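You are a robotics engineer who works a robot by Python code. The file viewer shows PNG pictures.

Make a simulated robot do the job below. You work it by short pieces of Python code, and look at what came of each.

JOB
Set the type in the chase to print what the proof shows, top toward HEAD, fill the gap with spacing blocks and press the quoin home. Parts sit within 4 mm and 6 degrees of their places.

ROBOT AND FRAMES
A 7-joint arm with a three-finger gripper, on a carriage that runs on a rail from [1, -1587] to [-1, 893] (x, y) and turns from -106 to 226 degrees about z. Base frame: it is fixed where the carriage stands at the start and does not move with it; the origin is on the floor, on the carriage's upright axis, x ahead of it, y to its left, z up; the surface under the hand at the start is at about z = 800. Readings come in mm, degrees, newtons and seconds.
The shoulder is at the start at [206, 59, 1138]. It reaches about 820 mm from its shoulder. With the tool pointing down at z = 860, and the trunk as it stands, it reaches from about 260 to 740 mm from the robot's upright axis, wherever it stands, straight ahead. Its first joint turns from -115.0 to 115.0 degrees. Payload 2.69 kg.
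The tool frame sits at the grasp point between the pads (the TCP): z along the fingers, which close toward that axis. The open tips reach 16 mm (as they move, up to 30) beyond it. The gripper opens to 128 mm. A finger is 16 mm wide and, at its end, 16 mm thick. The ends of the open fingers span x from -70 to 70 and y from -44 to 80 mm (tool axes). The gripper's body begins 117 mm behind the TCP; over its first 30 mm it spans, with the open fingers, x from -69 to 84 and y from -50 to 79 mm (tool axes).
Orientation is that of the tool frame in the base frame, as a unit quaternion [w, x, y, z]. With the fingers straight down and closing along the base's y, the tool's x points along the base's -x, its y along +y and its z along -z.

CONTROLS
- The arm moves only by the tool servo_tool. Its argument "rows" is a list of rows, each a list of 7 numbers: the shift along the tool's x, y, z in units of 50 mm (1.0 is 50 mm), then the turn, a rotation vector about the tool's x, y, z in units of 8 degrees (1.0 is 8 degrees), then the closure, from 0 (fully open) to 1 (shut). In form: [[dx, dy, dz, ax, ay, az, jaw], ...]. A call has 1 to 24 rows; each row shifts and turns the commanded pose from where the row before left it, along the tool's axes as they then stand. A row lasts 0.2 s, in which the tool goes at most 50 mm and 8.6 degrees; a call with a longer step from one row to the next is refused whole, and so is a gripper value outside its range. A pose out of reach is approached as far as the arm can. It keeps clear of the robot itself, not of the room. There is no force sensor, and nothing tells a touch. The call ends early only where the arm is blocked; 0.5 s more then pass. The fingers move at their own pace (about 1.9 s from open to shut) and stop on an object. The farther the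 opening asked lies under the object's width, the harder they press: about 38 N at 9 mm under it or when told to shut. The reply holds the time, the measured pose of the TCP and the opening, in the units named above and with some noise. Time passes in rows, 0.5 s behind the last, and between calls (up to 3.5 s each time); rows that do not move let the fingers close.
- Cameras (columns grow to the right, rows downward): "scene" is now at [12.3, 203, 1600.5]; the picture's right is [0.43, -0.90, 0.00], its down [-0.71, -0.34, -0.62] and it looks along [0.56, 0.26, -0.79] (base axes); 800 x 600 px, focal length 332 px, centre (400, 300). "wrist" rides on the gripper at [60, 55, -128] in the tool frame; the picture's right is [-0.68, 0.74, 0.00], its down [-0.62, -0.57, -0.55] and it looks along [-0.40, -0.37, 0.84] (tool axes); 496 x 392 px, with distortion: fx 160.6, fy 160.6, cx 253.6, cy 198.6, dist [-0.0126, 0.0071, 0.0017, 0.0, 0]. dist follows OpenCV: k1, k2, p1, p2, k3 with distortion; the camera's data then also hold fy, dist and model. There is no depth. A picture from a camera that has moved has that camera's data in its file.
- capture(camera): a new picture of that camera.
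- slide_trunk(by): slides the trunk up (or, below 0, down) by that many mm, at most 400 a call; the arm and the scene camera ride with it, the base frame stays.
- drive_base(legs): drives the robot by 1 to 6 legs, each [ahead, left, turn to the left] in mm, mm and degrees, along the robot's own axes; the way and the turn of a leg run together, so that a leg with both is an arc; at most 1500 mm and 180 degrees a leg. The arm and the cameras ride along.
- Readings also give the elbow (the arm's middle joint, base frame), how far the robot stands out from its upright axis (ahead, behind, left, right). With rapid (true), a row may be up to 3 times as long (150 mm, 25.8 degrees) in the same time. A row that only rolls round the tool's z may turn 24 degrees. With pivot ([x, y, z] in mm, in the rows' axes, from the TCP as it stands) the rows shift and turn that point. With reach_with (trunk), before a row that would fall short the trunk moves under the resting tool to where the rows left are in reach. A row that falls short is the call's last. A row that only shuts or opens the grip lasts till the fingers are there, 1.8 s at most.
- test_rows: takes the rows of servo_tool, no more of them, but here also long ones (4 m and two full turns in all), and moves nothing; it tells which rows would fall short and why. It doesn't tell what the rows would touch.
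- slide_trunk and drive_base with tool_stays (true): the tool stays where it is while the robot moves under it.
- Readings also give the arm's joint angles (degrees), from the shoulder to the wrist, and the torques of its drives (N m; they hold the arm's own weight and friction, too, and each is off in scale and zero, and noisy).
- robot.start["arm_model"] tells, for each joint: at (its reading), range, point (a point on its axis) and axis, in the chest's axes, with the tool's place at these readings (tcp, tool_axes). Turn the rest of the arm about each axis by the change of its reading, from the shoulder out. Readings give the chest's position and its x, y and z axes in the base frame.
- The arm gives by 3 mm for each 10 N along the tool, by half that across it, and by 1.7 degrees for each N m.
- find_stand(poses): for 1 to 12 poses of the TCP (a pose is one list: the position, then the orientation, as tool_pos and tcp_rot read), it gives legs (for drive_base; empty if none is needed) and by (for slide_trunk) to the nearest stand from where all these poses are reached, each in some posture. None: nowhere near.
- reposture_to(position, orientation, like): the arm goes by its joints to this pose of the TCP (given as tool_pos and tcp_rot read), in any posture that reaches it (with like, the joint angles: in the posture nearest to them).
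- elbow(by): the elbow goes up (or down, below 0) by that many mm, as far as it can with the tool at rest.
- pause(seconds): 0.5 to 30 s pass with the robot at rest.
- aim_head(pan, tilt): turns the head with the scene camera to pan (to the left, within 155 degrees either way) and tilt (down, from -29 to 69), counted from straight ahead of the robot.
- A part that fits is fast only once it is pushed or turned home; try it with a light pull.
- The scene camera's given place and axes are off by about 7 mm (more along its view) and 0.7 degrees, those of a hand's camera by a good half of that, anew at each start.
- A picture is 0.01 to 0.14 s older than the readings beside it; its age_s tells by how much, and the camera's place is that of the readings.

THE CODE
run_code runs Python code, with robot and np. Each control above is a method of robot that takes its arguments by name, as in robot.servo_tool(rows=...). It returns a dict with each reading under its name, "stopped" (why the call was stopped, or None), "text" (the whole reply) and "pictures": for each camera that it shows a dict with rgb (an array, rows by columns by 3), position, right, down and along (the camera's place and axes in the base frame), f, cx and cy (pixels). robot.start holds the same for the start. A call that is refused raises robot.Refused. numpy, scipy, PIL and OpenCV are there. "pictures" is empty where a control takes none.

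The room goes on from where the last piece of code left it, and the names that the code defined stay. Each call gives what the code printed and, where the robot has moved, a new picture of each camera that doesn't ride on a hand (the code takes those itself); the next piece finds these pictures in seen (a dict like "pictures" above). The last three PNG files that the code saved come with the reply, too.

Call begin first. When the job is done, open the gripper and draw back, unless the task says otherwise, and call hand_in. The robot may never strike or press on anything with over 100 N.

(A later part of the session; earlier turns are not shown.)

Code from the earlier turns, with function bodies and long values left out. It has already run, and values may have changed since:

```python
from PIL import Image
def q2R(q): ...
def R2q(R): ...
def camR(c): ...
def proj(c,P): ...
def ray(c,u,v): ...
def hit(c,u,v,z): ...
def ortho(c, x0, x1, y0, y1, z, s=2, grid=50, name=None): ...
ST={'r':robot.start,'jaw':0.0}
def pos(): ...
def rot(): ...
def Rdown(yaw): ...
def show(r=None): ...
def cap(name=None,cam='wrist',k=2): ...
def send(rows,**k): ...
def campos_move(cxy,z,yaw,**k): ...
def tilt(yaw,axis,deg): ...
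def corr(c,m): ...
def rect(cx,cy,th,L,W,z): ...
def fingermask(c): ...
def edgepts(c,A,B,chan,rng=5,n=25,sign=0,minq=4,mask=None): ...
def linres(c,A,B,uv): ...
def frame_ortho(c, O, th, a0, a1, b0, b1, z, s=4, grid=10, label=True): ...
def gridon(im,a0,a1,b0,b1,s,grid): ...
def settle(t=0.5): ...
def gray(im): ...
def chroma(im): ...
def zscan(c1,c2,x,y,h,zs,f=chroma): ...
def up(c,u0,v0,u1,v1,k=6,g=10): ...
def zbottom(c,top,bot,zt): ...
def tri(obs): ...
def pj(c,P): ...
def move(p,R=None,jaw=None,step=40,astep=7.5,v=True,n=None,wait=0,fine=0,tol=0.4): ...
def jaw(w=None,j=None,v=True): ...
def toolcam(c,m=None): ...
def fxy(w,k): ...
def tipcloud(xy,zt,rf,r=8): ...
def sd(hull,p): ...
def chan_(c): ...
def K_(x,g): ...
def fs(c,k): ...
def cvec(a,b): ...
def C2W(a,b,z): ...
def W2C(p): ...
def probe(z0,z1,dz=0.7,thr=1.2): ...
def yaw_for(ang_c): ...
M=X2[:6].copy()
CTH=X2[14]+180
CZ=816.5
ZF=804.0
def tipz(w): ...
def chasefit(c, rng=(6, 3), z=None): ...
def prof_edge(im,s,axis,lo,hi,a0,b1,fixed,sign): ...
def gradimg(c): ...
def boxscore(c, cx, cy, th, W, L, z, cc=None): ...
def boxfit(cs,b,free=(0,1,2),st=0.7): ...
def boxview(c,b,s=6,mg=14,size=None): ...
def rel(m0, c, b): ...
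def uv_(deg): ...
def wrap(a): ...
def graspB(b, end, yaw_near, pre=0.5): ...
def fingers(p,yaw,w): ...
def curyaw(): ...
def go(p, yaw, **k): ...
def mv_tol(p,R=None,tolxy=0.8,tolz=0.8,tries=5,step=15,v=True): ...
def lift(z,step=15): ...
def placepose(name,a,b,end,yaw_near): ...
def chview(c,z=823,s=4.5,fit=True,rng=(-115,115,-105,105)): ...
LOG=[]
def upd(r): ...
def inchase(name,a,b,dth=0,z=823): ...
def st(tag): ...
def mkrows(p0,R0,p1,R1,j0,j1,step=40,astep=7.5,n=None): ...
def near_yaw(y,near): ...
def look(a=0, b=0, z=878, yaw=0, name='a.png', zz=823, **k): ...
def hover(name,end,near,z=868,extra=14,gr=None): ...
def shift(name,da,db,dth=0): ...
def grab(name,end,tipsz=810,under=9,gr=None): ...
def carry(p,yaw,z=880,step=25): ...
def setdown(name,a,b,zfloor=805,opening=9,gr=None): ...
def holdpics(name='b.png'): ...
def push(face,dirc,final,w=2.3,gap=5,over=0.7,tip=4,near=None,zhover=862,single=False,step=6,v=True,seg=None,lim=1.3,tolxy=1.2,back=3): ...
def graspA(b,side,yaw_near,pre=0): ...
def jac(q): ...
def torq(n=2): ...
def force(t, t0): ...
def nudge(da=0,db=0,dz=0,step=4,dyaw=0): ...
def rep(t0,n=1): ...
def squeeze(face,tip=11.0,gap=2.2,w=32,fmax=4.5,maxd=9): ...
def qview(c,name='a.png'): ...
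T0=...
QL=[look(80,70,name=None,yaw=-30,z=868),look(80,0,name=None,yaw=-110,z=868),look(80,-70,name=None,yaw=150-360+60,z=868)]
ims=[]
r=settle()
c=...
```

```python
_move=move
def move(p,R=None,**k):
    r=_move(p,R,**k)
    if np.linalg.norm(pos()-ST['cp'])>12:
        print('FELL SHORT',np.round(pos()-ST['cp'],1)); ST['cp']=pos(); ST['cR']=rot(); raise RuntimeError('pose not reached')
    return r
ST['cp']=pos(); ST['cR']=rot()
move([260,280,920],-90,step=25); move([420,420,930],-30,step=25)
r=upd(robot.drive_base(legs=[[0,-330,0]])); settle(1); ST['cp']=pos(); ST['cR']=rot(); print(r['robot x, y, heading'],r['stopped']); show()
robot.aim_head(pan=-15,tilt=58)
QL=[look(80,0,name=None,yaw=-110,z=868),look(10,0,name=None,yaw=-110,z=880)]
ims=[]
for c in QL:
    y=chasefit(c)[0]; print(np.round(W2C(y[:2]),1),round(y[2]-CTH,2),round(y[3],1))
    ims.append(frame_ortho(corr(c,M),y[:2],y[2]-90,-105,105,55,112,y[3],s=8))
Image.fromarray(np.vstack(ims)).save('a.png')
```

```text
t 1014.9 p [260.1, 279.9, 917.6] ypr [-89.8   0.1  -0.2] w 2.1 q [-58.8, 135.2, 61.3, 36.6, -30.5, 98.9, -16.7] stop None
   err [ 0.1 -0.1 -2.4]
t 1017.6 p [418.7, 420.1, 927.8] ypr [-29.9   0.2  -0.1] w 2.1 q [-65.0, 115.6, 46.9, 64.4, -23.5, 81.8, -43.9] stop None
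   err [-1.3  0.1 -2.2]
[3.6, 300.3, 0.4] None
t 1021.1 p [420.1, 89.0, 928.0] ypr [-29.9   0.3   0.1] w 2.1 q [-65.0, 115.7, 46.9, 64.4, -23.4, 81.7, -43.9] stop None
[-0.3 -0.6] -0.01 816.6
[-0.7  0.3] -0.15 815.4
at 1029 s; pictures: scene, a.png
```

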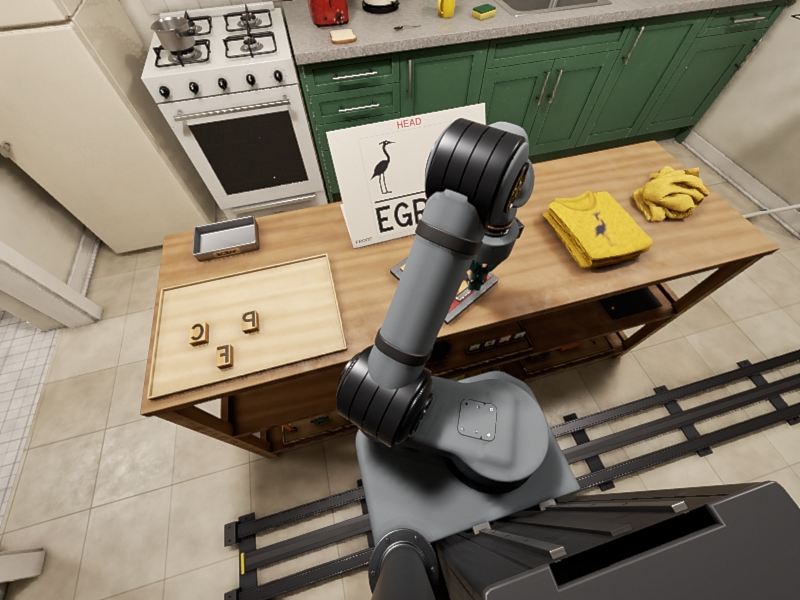

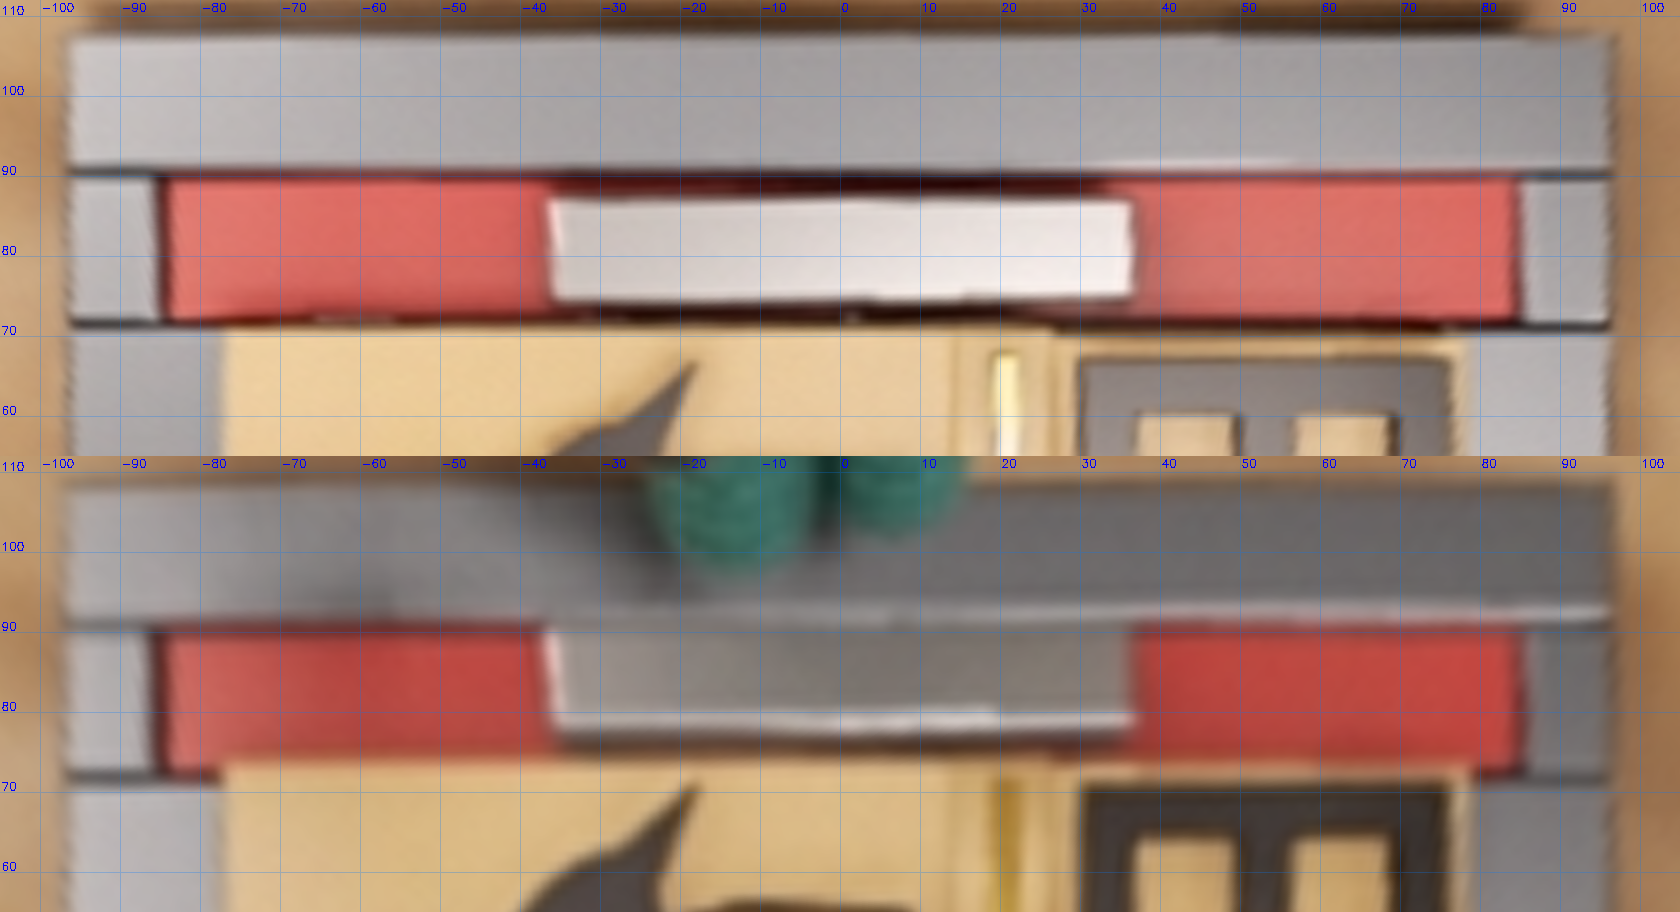

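```python
y=near_yaw(CTH-90,-10); print(y)
go(C2W(85.6,-0.3,875),y,v=False); mv_tol(C2W(85.6,-0.3,859),step=6,tolxy=1.0,tolz=1.2)
T0=torq(3); cA=cap()
for i in range(16):
    nudge(dz=-1.5); F=force(torq(1),T0); print(round(ST['cp'][2],1),pos()[2],np.round(W2C(pos()),1),F,ST['r']['gripper_width'],ST['r']['stopped'])
    if F[2]>36: break
settle(1.5); cB=cap(); print(pos(),force(torq(1),T0))
lift(860,4); lift(875,8)
Image.fromarray(np.hstack([up(v,170,110,340,260,k=5,g=1000) for v in(cA,cB)])).save('a.png')
```

```text
-3.576617370562417
t 1039.7 p [409.0, 166.2, 859.3] ypr [-3.4 -0.  -0.2] w 2.1 q [-61.2, 106.3, 39.1, 100.5, -12.5, 46.8, -53.4] stop None
   err [ 1.  -1.1  0.3] tries 4
857.5 859.1 [85.   0.4] [-0.3  0.1 -0.4] 2.1 None
856.0 856.7 [85.4 -0.4] [-0.2 -0.  -0.2] 2.1 None
854.5 854.8 [84.4 -0.2] [ 0.  -0.   0.1] 2.1 None
853.0 854.4 [85.6 -0.1] [-0.2  0.1 -0.4] 2.1 None
851.5 851.7 [85.6  0.6] [-0.2  0.1 -0. ] 2.1 None
850.0 851.6 [85.5  0.9] [-0.2 -0.2  4.8] 2.1 None
848.5 851.6 [85.5  0.9] [-0.1 -0.8  7.5] 2.1 None
847.0 851.6 [85.6  0.9] [ 0.2 -1.1 10. ] 2.1 None
845.5 851.5 [85.6  0.9] [-0.1 -1.3 12.1] 2.1 None
844.0 851.5 [85.6  0.9] [ 0.  -2.1 16.7] 2.1 None
842.5 851.4 [85.7  0.9] [ 0.  -2.6 22.3] 2.1 None
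841.0 851.3 [85.7  0.9] [ 0.2 -3.1 24.7] 2.1 None
839.5 851.3 [85.7  0.9] [ 0.2 -3.3 26.4] 2.1 None
FELL SHORT [ 0.4 -1.1 13.3]
Traceback (most recent call last):
  File "code77", line 6, in <module>
    nudge(dz=-1.5); F=force(torq(1),T0); print(round(ST['cp'][2],1),pos()[2],np.round(W2C(pos()),1),F,ST['r']['gripper_width'],ST['r']['stopped'])
    ~~~~~^^^^^^^^^
  File "code49", line 20, in nudge
    p=ST['cp']+np.array([*cvec(da,db),dz]); move(p,curyaw()+dyaw,step=step,v=False)
                                            ~~~~^^^^^^^^^^^^^^^^^^^^^^^^^^^^^^^^^^^
  File "code76", line 6, in move
    print('FELL SHORT',np.round(pos()-ST['cp'],1)); ST['cp']=pos(); ST['cR']=rot(); raise RuntimeError('pose not reached')
                                                                                    ^^^^^^^^^^^^^^^^^^^^^^^^^^^^^^^^^^^^^^
RuntimeError: pose not reached
at 1054 s; pictures: scene
```

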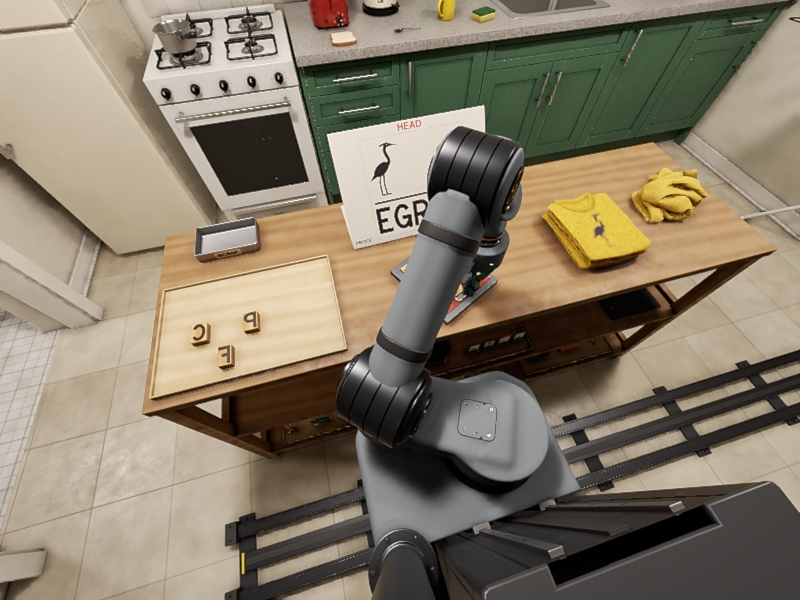

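```python
print(force(torq(1),T0),pos())
for i in range(5):
    upd(robot.servo_tool(rows=[[0,0,-2/50,0,0,0,1.0]]*2)); print(pos(),force(torq(1),T0))
ST['cp']=pos(); ST['cR']=Rdown(y)
lift(872,8)
# light pull
yaw=56.4; p,yaw,w=graspA([*C2W(80.9,-0.3,0)[:2],CTH+90,70,12,0],1,yaw)
jaw(30,v=False); go([*p,872],yaw,v=False); mv_tol([*p,862],yaw,step=6,tolxy=1.0,tolz=1.2); c=cap('w.png')
print('tips above floor',pos()[2]-tipz(30)-ZF)
```

```text
[ 0.4 -4.  31.6] [408.4 166.2 851.3]
[408.5 166.2 851.3] [ 0.3 -3.  22.2]
[408.5 166.2 851.4] [-0.4 -1.5 12. ]
[408.6 166.2 851.7] [-0.4 -0.   2.8]
[408.4 166.7 854.3] [-0.  -0.1  0.9]
[407.7 167.  858.9] [ 0.1 -0.   0.8]
t 1066.8 p [408.8, 167.1, 862.4] ypr [56.5  0.2  0.1] w 29.8 q [-60.5, 105.6, 38.3, 100.6, -12.7, 47.8, -113.7] stop None
   err [ 0.8 -0.2  0.4] tries 0
tips above floor 29.168749999999932
at 1067 s; pictures: scene, w.png
```

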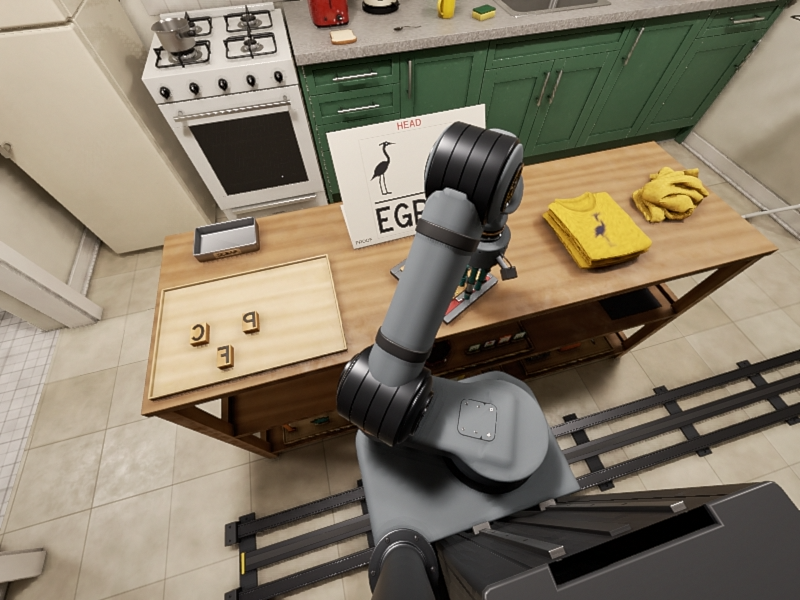

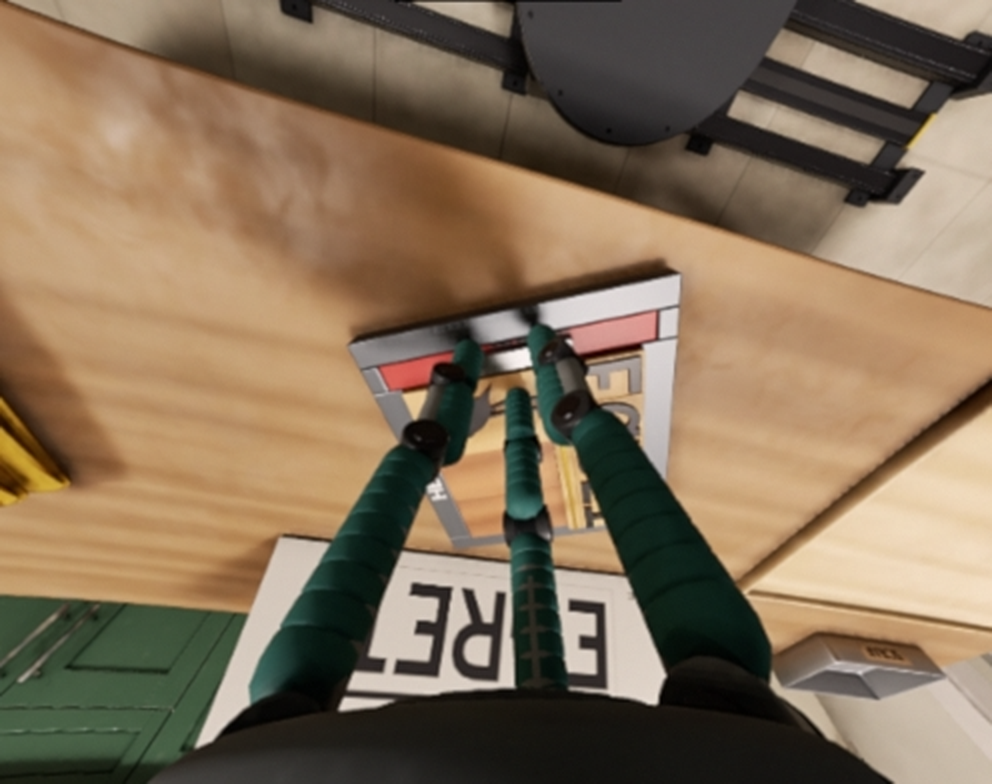

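```python
T0=torq(3); nudge(dz=-5)
for i in range(10):
    nudge(dz=-0.8); F=force(torq(1),T0); print(pos()[2],F)
    if F[2]>1.8: break
nudge(dz=1.0); print('up',force(torq(2),T0),pos()[2])
cA=cap(); jaw(25,v=False); jaw(14,v=False); settle(); print('closed',ST['r']['gripper_width'],force(torq(2),T0))
if ST['r']['gripper_width']>17:
    for i in range(5):
        nudge(dz=0.8); F=force(torq(2),T0); print(pos()[2],F,ST['r']['gripper_width'])
        if F[2]<-4: break
cB=cap()
Image.fromarray(np.hstack([up(v,165,120,355,230,k=5,g=1000) for v in(cA,cB)])).save('a.png')
```

```text
856.6 [-0.1  0.2 -0.3]
856.3 [-0.1  0.2 -0.4]
856.2 [0.1 0.  2.9]
up [-0.2  0.1  0.7] 856.3
closed 14.1 [-0.1  0.1  0.1]
at 1076 s; pictures: scene, a.png
```

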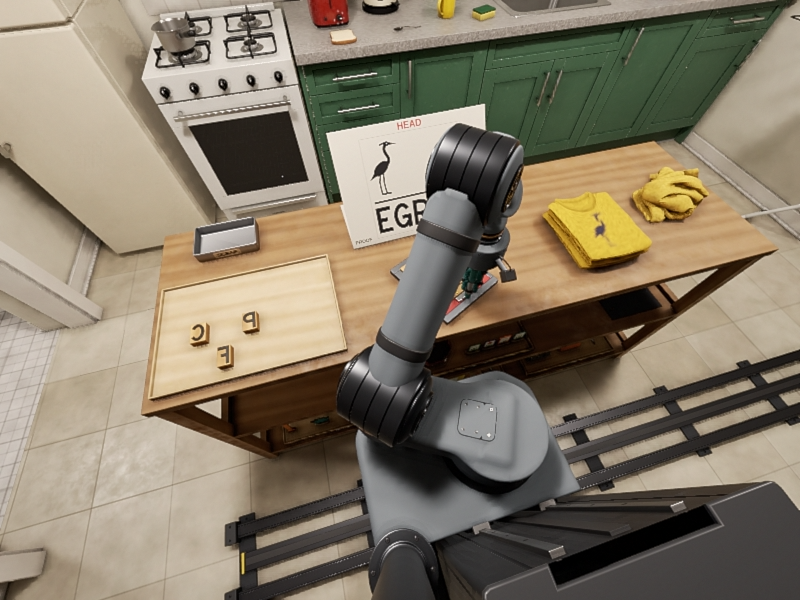

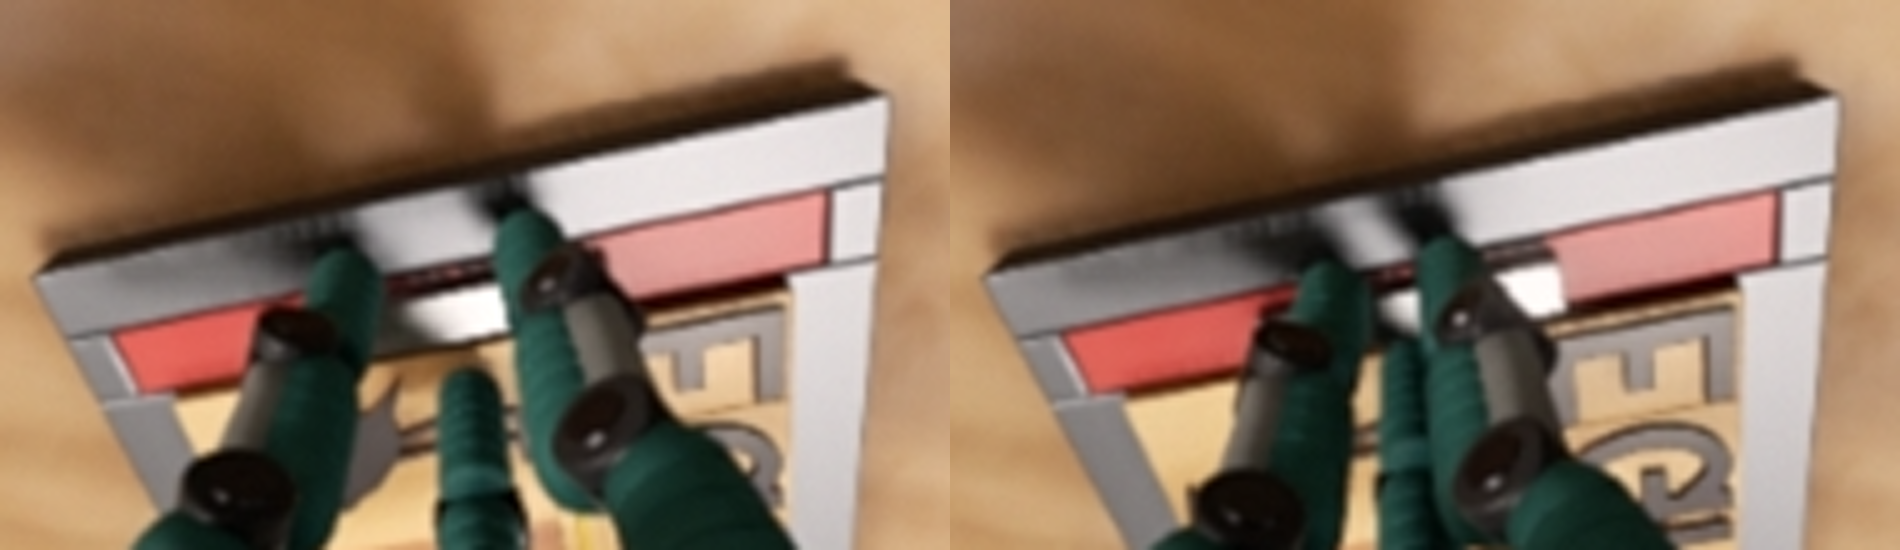

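```python
nudge(dz=3); jaw(26,v=False); nudge(db=-2); T0=torq(3)
for i in range(12):
    nudge(dz=-0.8); F=force(torq(1),T0); print(round(ST['cp'][2],1),pos()[2],F)
    if F[2]>1.8: break
print('tips',pos()[2]-tipz(26),W2C(pos()))
```

```text
857.8 857.3 [0.  0.  0.1]
857.0 856.5 [ 0.1  0.1 -0.5]
856.2 856.6 [ 0.   0.1 -0.1]
855.4 855.1 [ 0.6 -0.7  2.9]
tips 826.12625 [85.28908831 -2.19170142]
at 1084 s; pictures: scene
```

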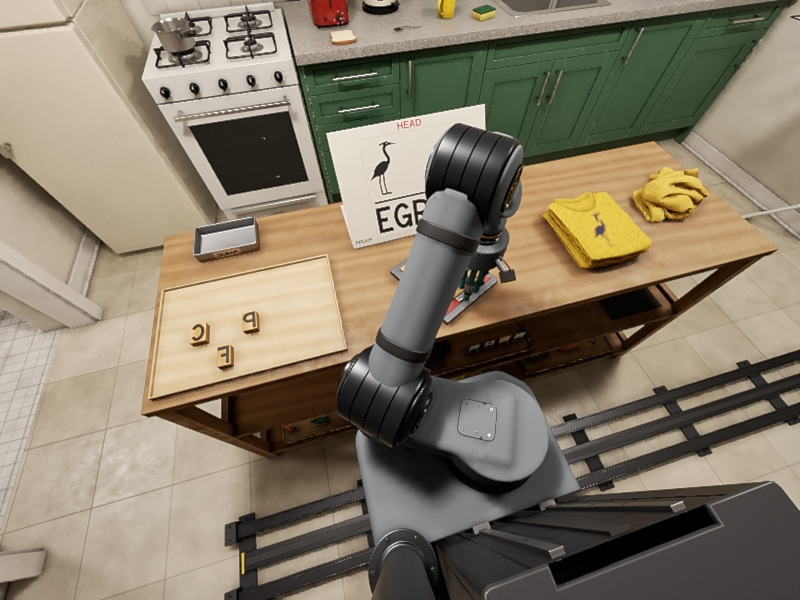

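```python
lift(872,8)
rho=43/np.cos(np.radians(30)); wq=2*(rho-8); y=near_yaw(CTH-90,-10)
jaw(wq+9,v=False)
pq=C2W(84+rho/2,-0.3,872); go(pq,y,v=False); zq=ZF+15.5+tipz(wq)
mv_tol([*pq[:2],zq+13],step=6,tolxy=1.0,tolz=1.2); T0=torq(3); cA=cap()
okd=True
for i in range(7):
    nudge(dz=-13/7); F=force(torq(1),T0); print(pos()[2],F)
    if F[2]>2.5: okd=False; break
if okd:
    jaw(wq+2,v=False); jaw(wq-5,v=False); settle(); print('closed',ST['r']['gripper_width'],wq,force(torq(2),T0))
cB=cap()
Image.fromarray(np.hstack([up(v,150,90,360,260,k=4,g=1000) for v in(cA,cB)])).save('a.png')
```

```text
t 1093.1 p [387.1, 156.2, 858.8] ypr [-3.8 -0.  -0.1] w 92.2 q [-59.2, 108.1, 36.4, 104.0, -12.1, 45.9, -56.7] stop None
   err [-0.1 -0.7 -0.5] tries 2
857.5 [-0.1  0.  -0.1]
855.0 [-0.   0.1 -0.4]
853.2 [-0.1  0.1 -0.4]
850.7 [-0.   0.2  0.1]
850.0 [-0.   0.1  0.1]
847.8 [-0.   0.1 -0.1]
845.5 [-0.   0.  -0.6]
closed 83.1 83.30424630061563 [-1.9 -2.3  0.7]
at 1105 s; pictures: scene, a.png
```

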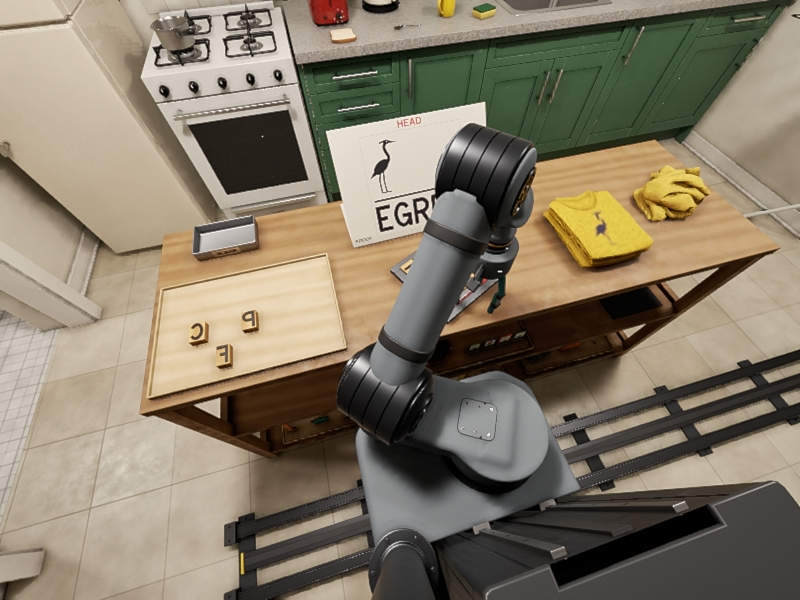

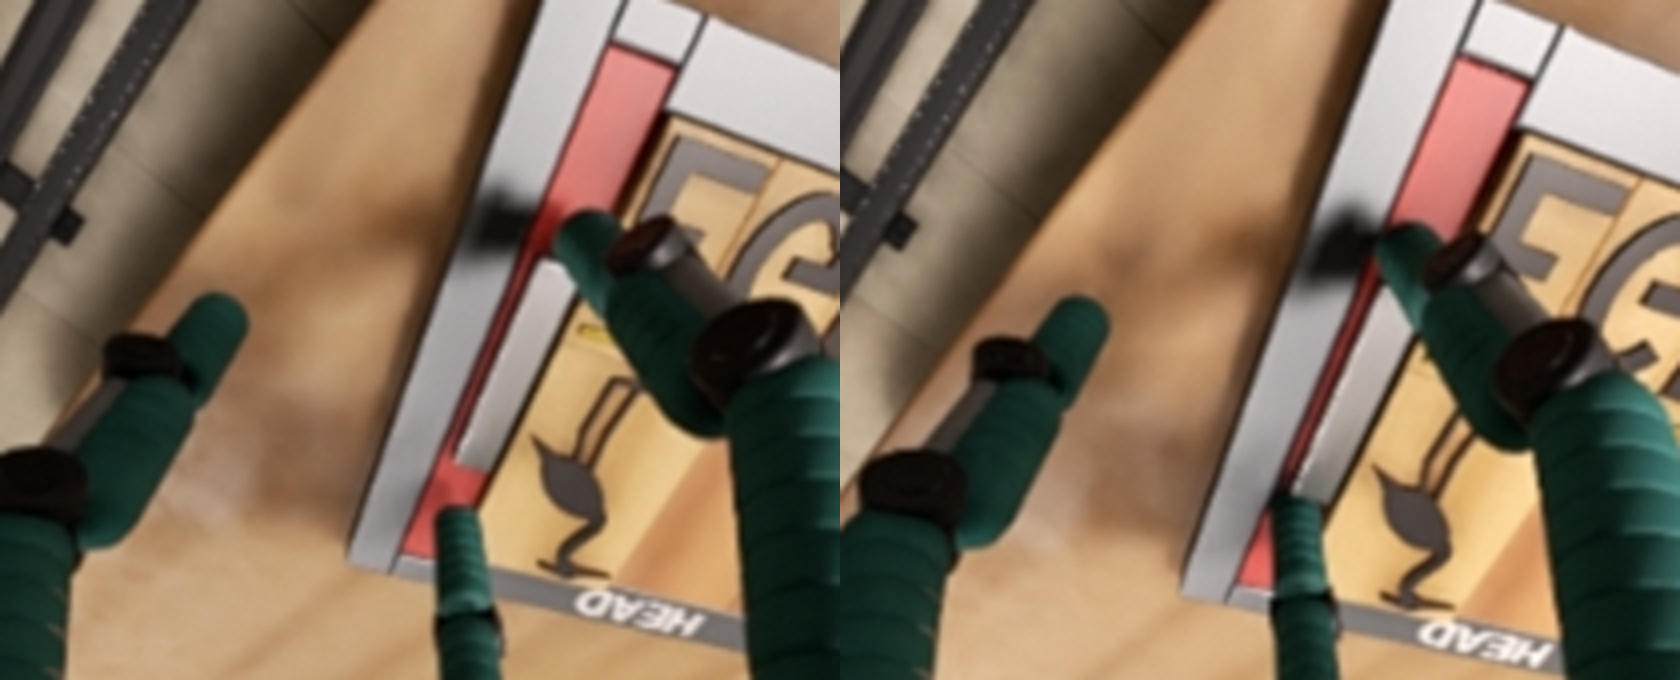

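```python
tot=0
for i in range(6):
    nudge(dz=0.8); tot+=0.8; F=force(torq(2),T0); print(round(tot,1),pos()[2],F,ST['r']['gripper_width'])
    if F[2]<-4.5: break
cC=cap()
Image.fromarray(np.hstack([up(v,240,90,360,260,k=6,g=20) for v in(cB,cC)])).save('a.png')
```

```text
0.8 846.0 [-1.8 -2.5  0.8] 83.1
1.6 846.1 [-0.2 -3.2 -1.7] 83.1
2.4 846.2 [-1.6 -2.3 -4.4] 83.1
3.2 846.3 [-0.2 -2.9 -7.3] 83.1
at 1110 s; pictures: scene, a.png
```

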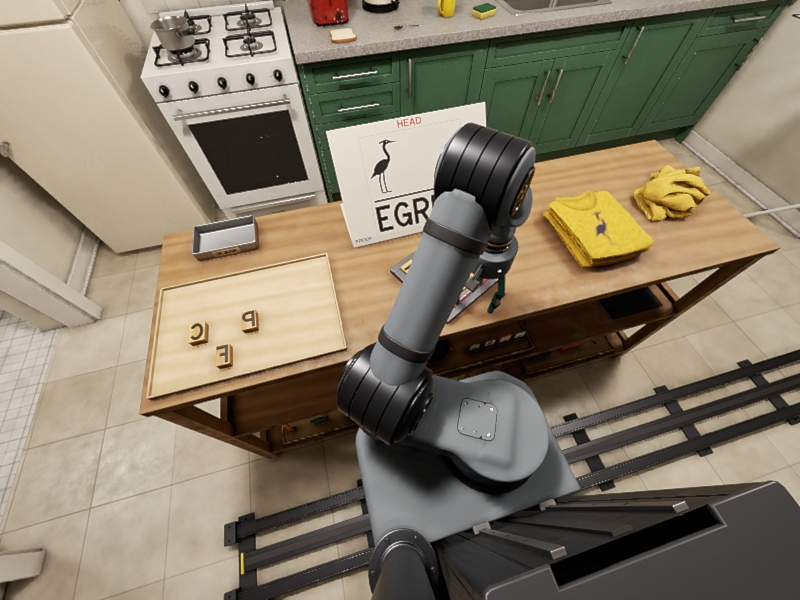

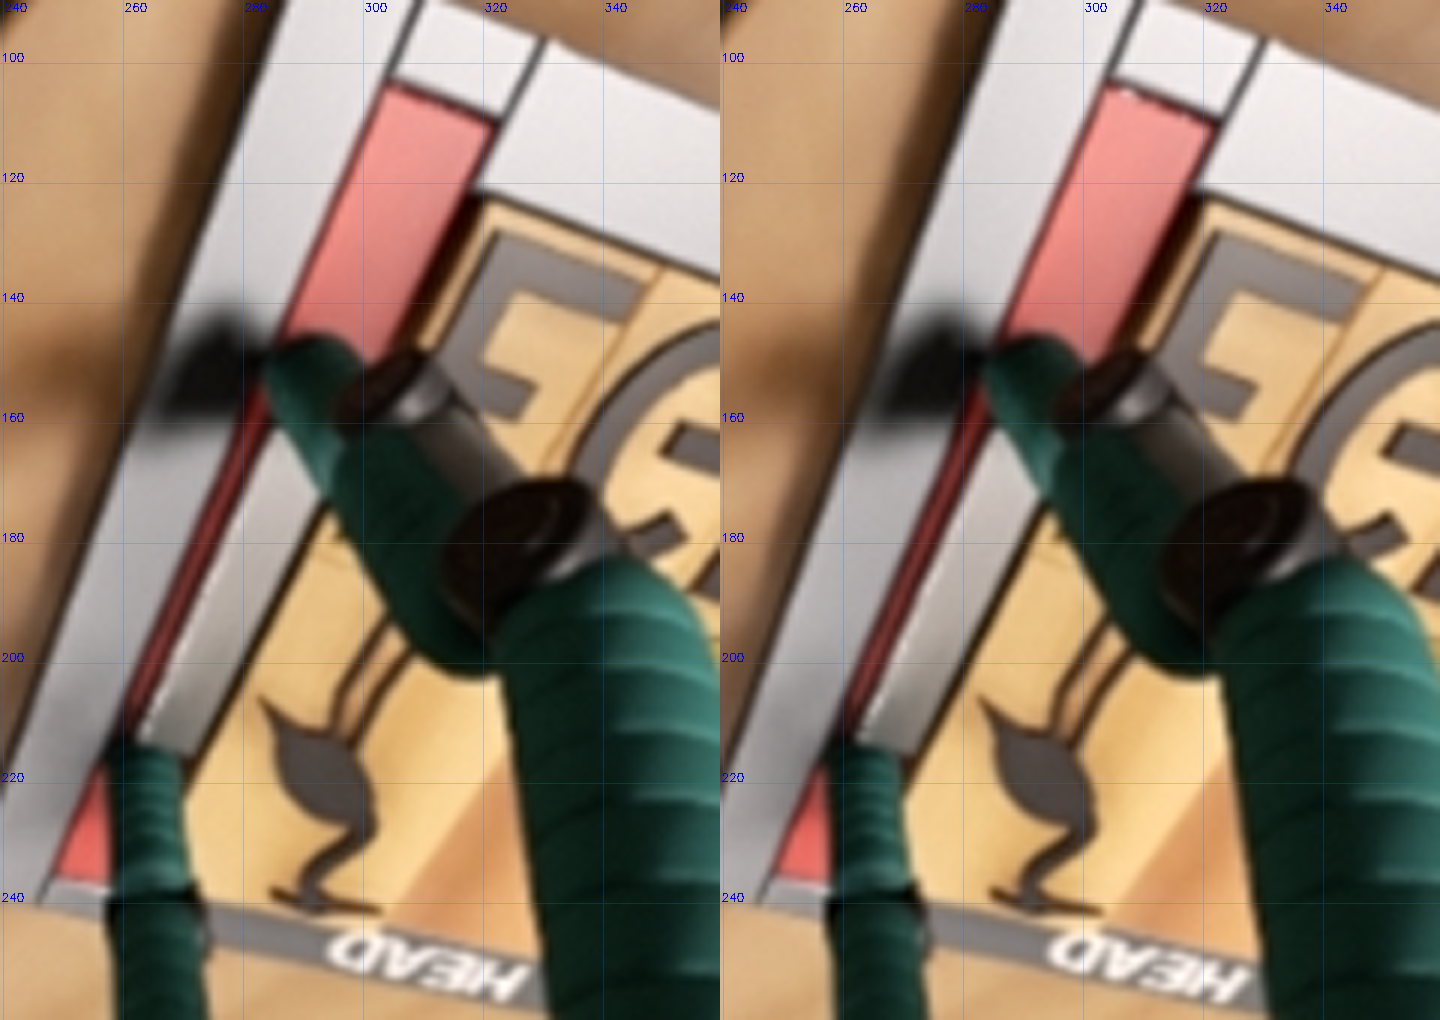

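```python
nudge(dz=-2.4); print(force(torq(1),T0)); jaw(wq+8); lift(875,6)
c=look(0,0,name=None,yaw=-110,z=895)
im=chview(c,823,s=4,rng=(-115,115,-105,105))
y=chasefit(c)[0]; clean=frame_ortho(corr(c,M),y[:2],y[2],-115,115,-105,105,823+y[3]-CZ,s=4,grid=0)
Image.fromarray(np.hstack([im,clean[:,::-1]])).save('a.png')
lift(960); move([420,400,1040],-30,step=30); jaw(j=0.0)
r=upd(robot.drive_base(legs=[[0,150,0]])); robot.aim_head(pan=-10,tilt=55); s=cap(cam='scene')
Image.fromarray(s['rgb'][80:450,100:750]).resize((1625,925),Image.LANCZOS).save('b.png')
```

```text
[-1.4 -2.8 -2.2]
t 1111.5 p [386.2, 156.2, 846.0] ypr [-3.7 -0.  -0.1] w 91.3 q [-59.5, 108.3, 38.2, 104.5, -11.4, 43.2, -56.0] stop None
chase seen [ 0.2 -0.1] -0.14 814.6
t 1125.3 p [417.9, 401.4, 1039.5] ypr [-29.9  -0.2   0.1] w 2.5 q [-72.3, 81.8, 10.0, 100.3, -23.8, 82.4, -2.9] stop None
   err [-2.1  1.4 -0.5]
t 1127.0 p [418.4, 401.5, 1039.3] ypr [-29.8  -0.1  -0.1] w 128.0 q [-72.2, 81.6, 10.1, 100.2, -23.9, 82.5, -2.9] stop None
at 1130 s; pictures: scene, a.png, b.png
```

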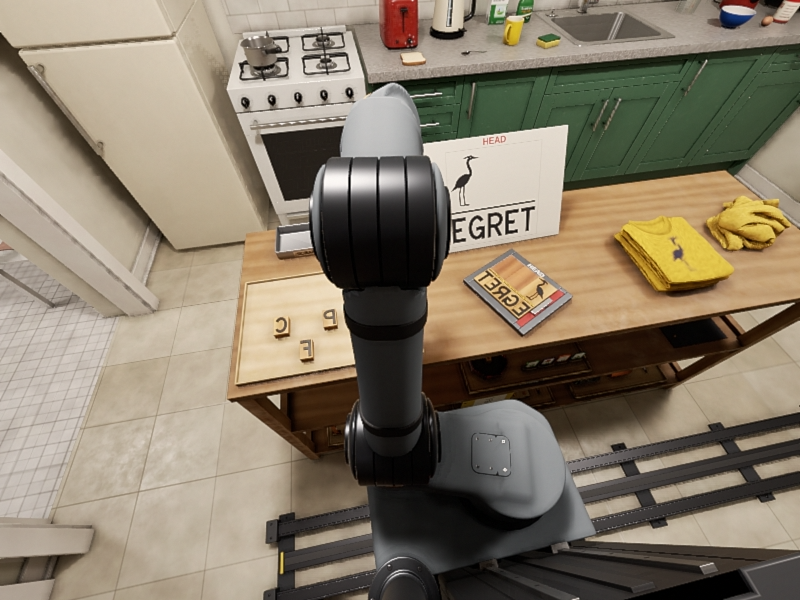

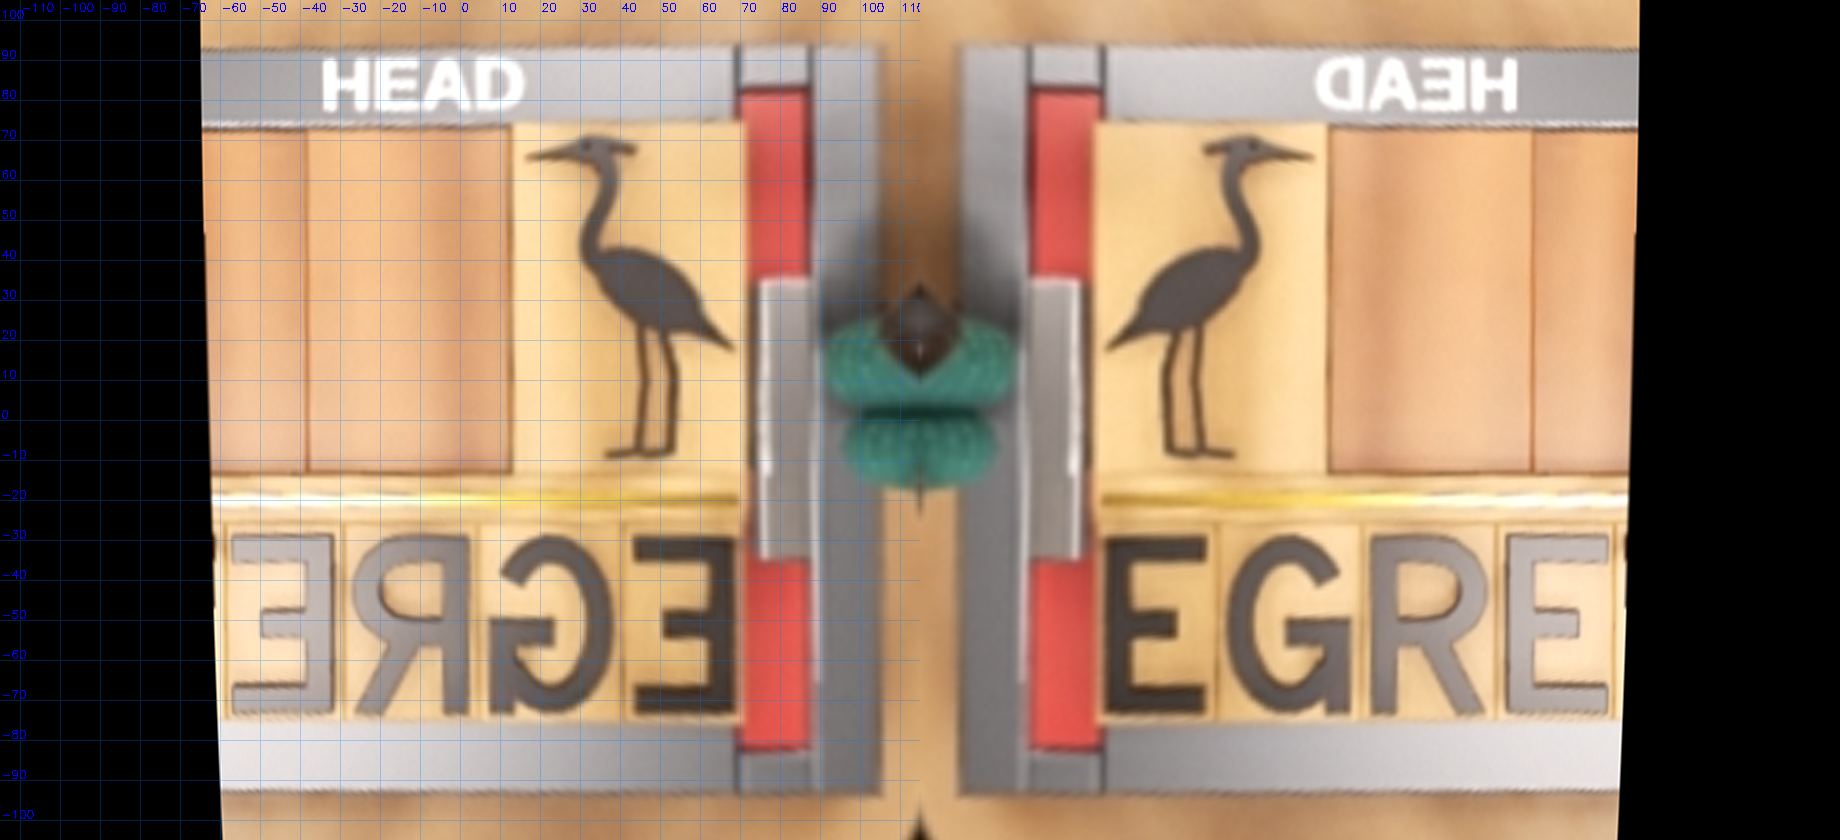

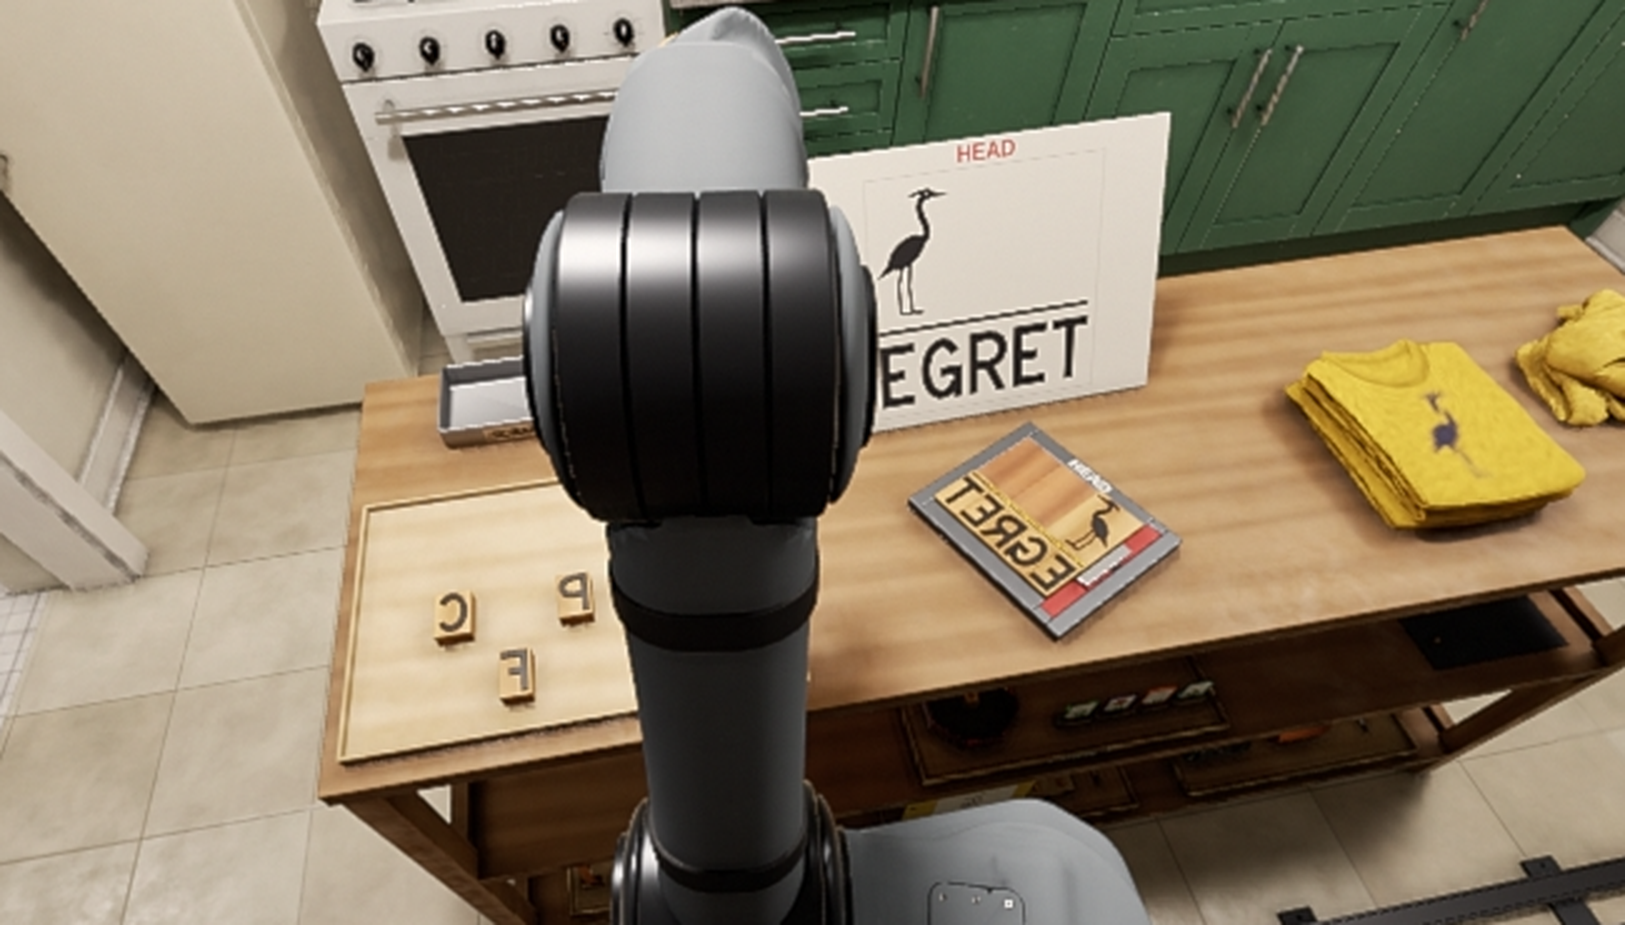

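Request:
hand_in()

```text
Handed in.
```

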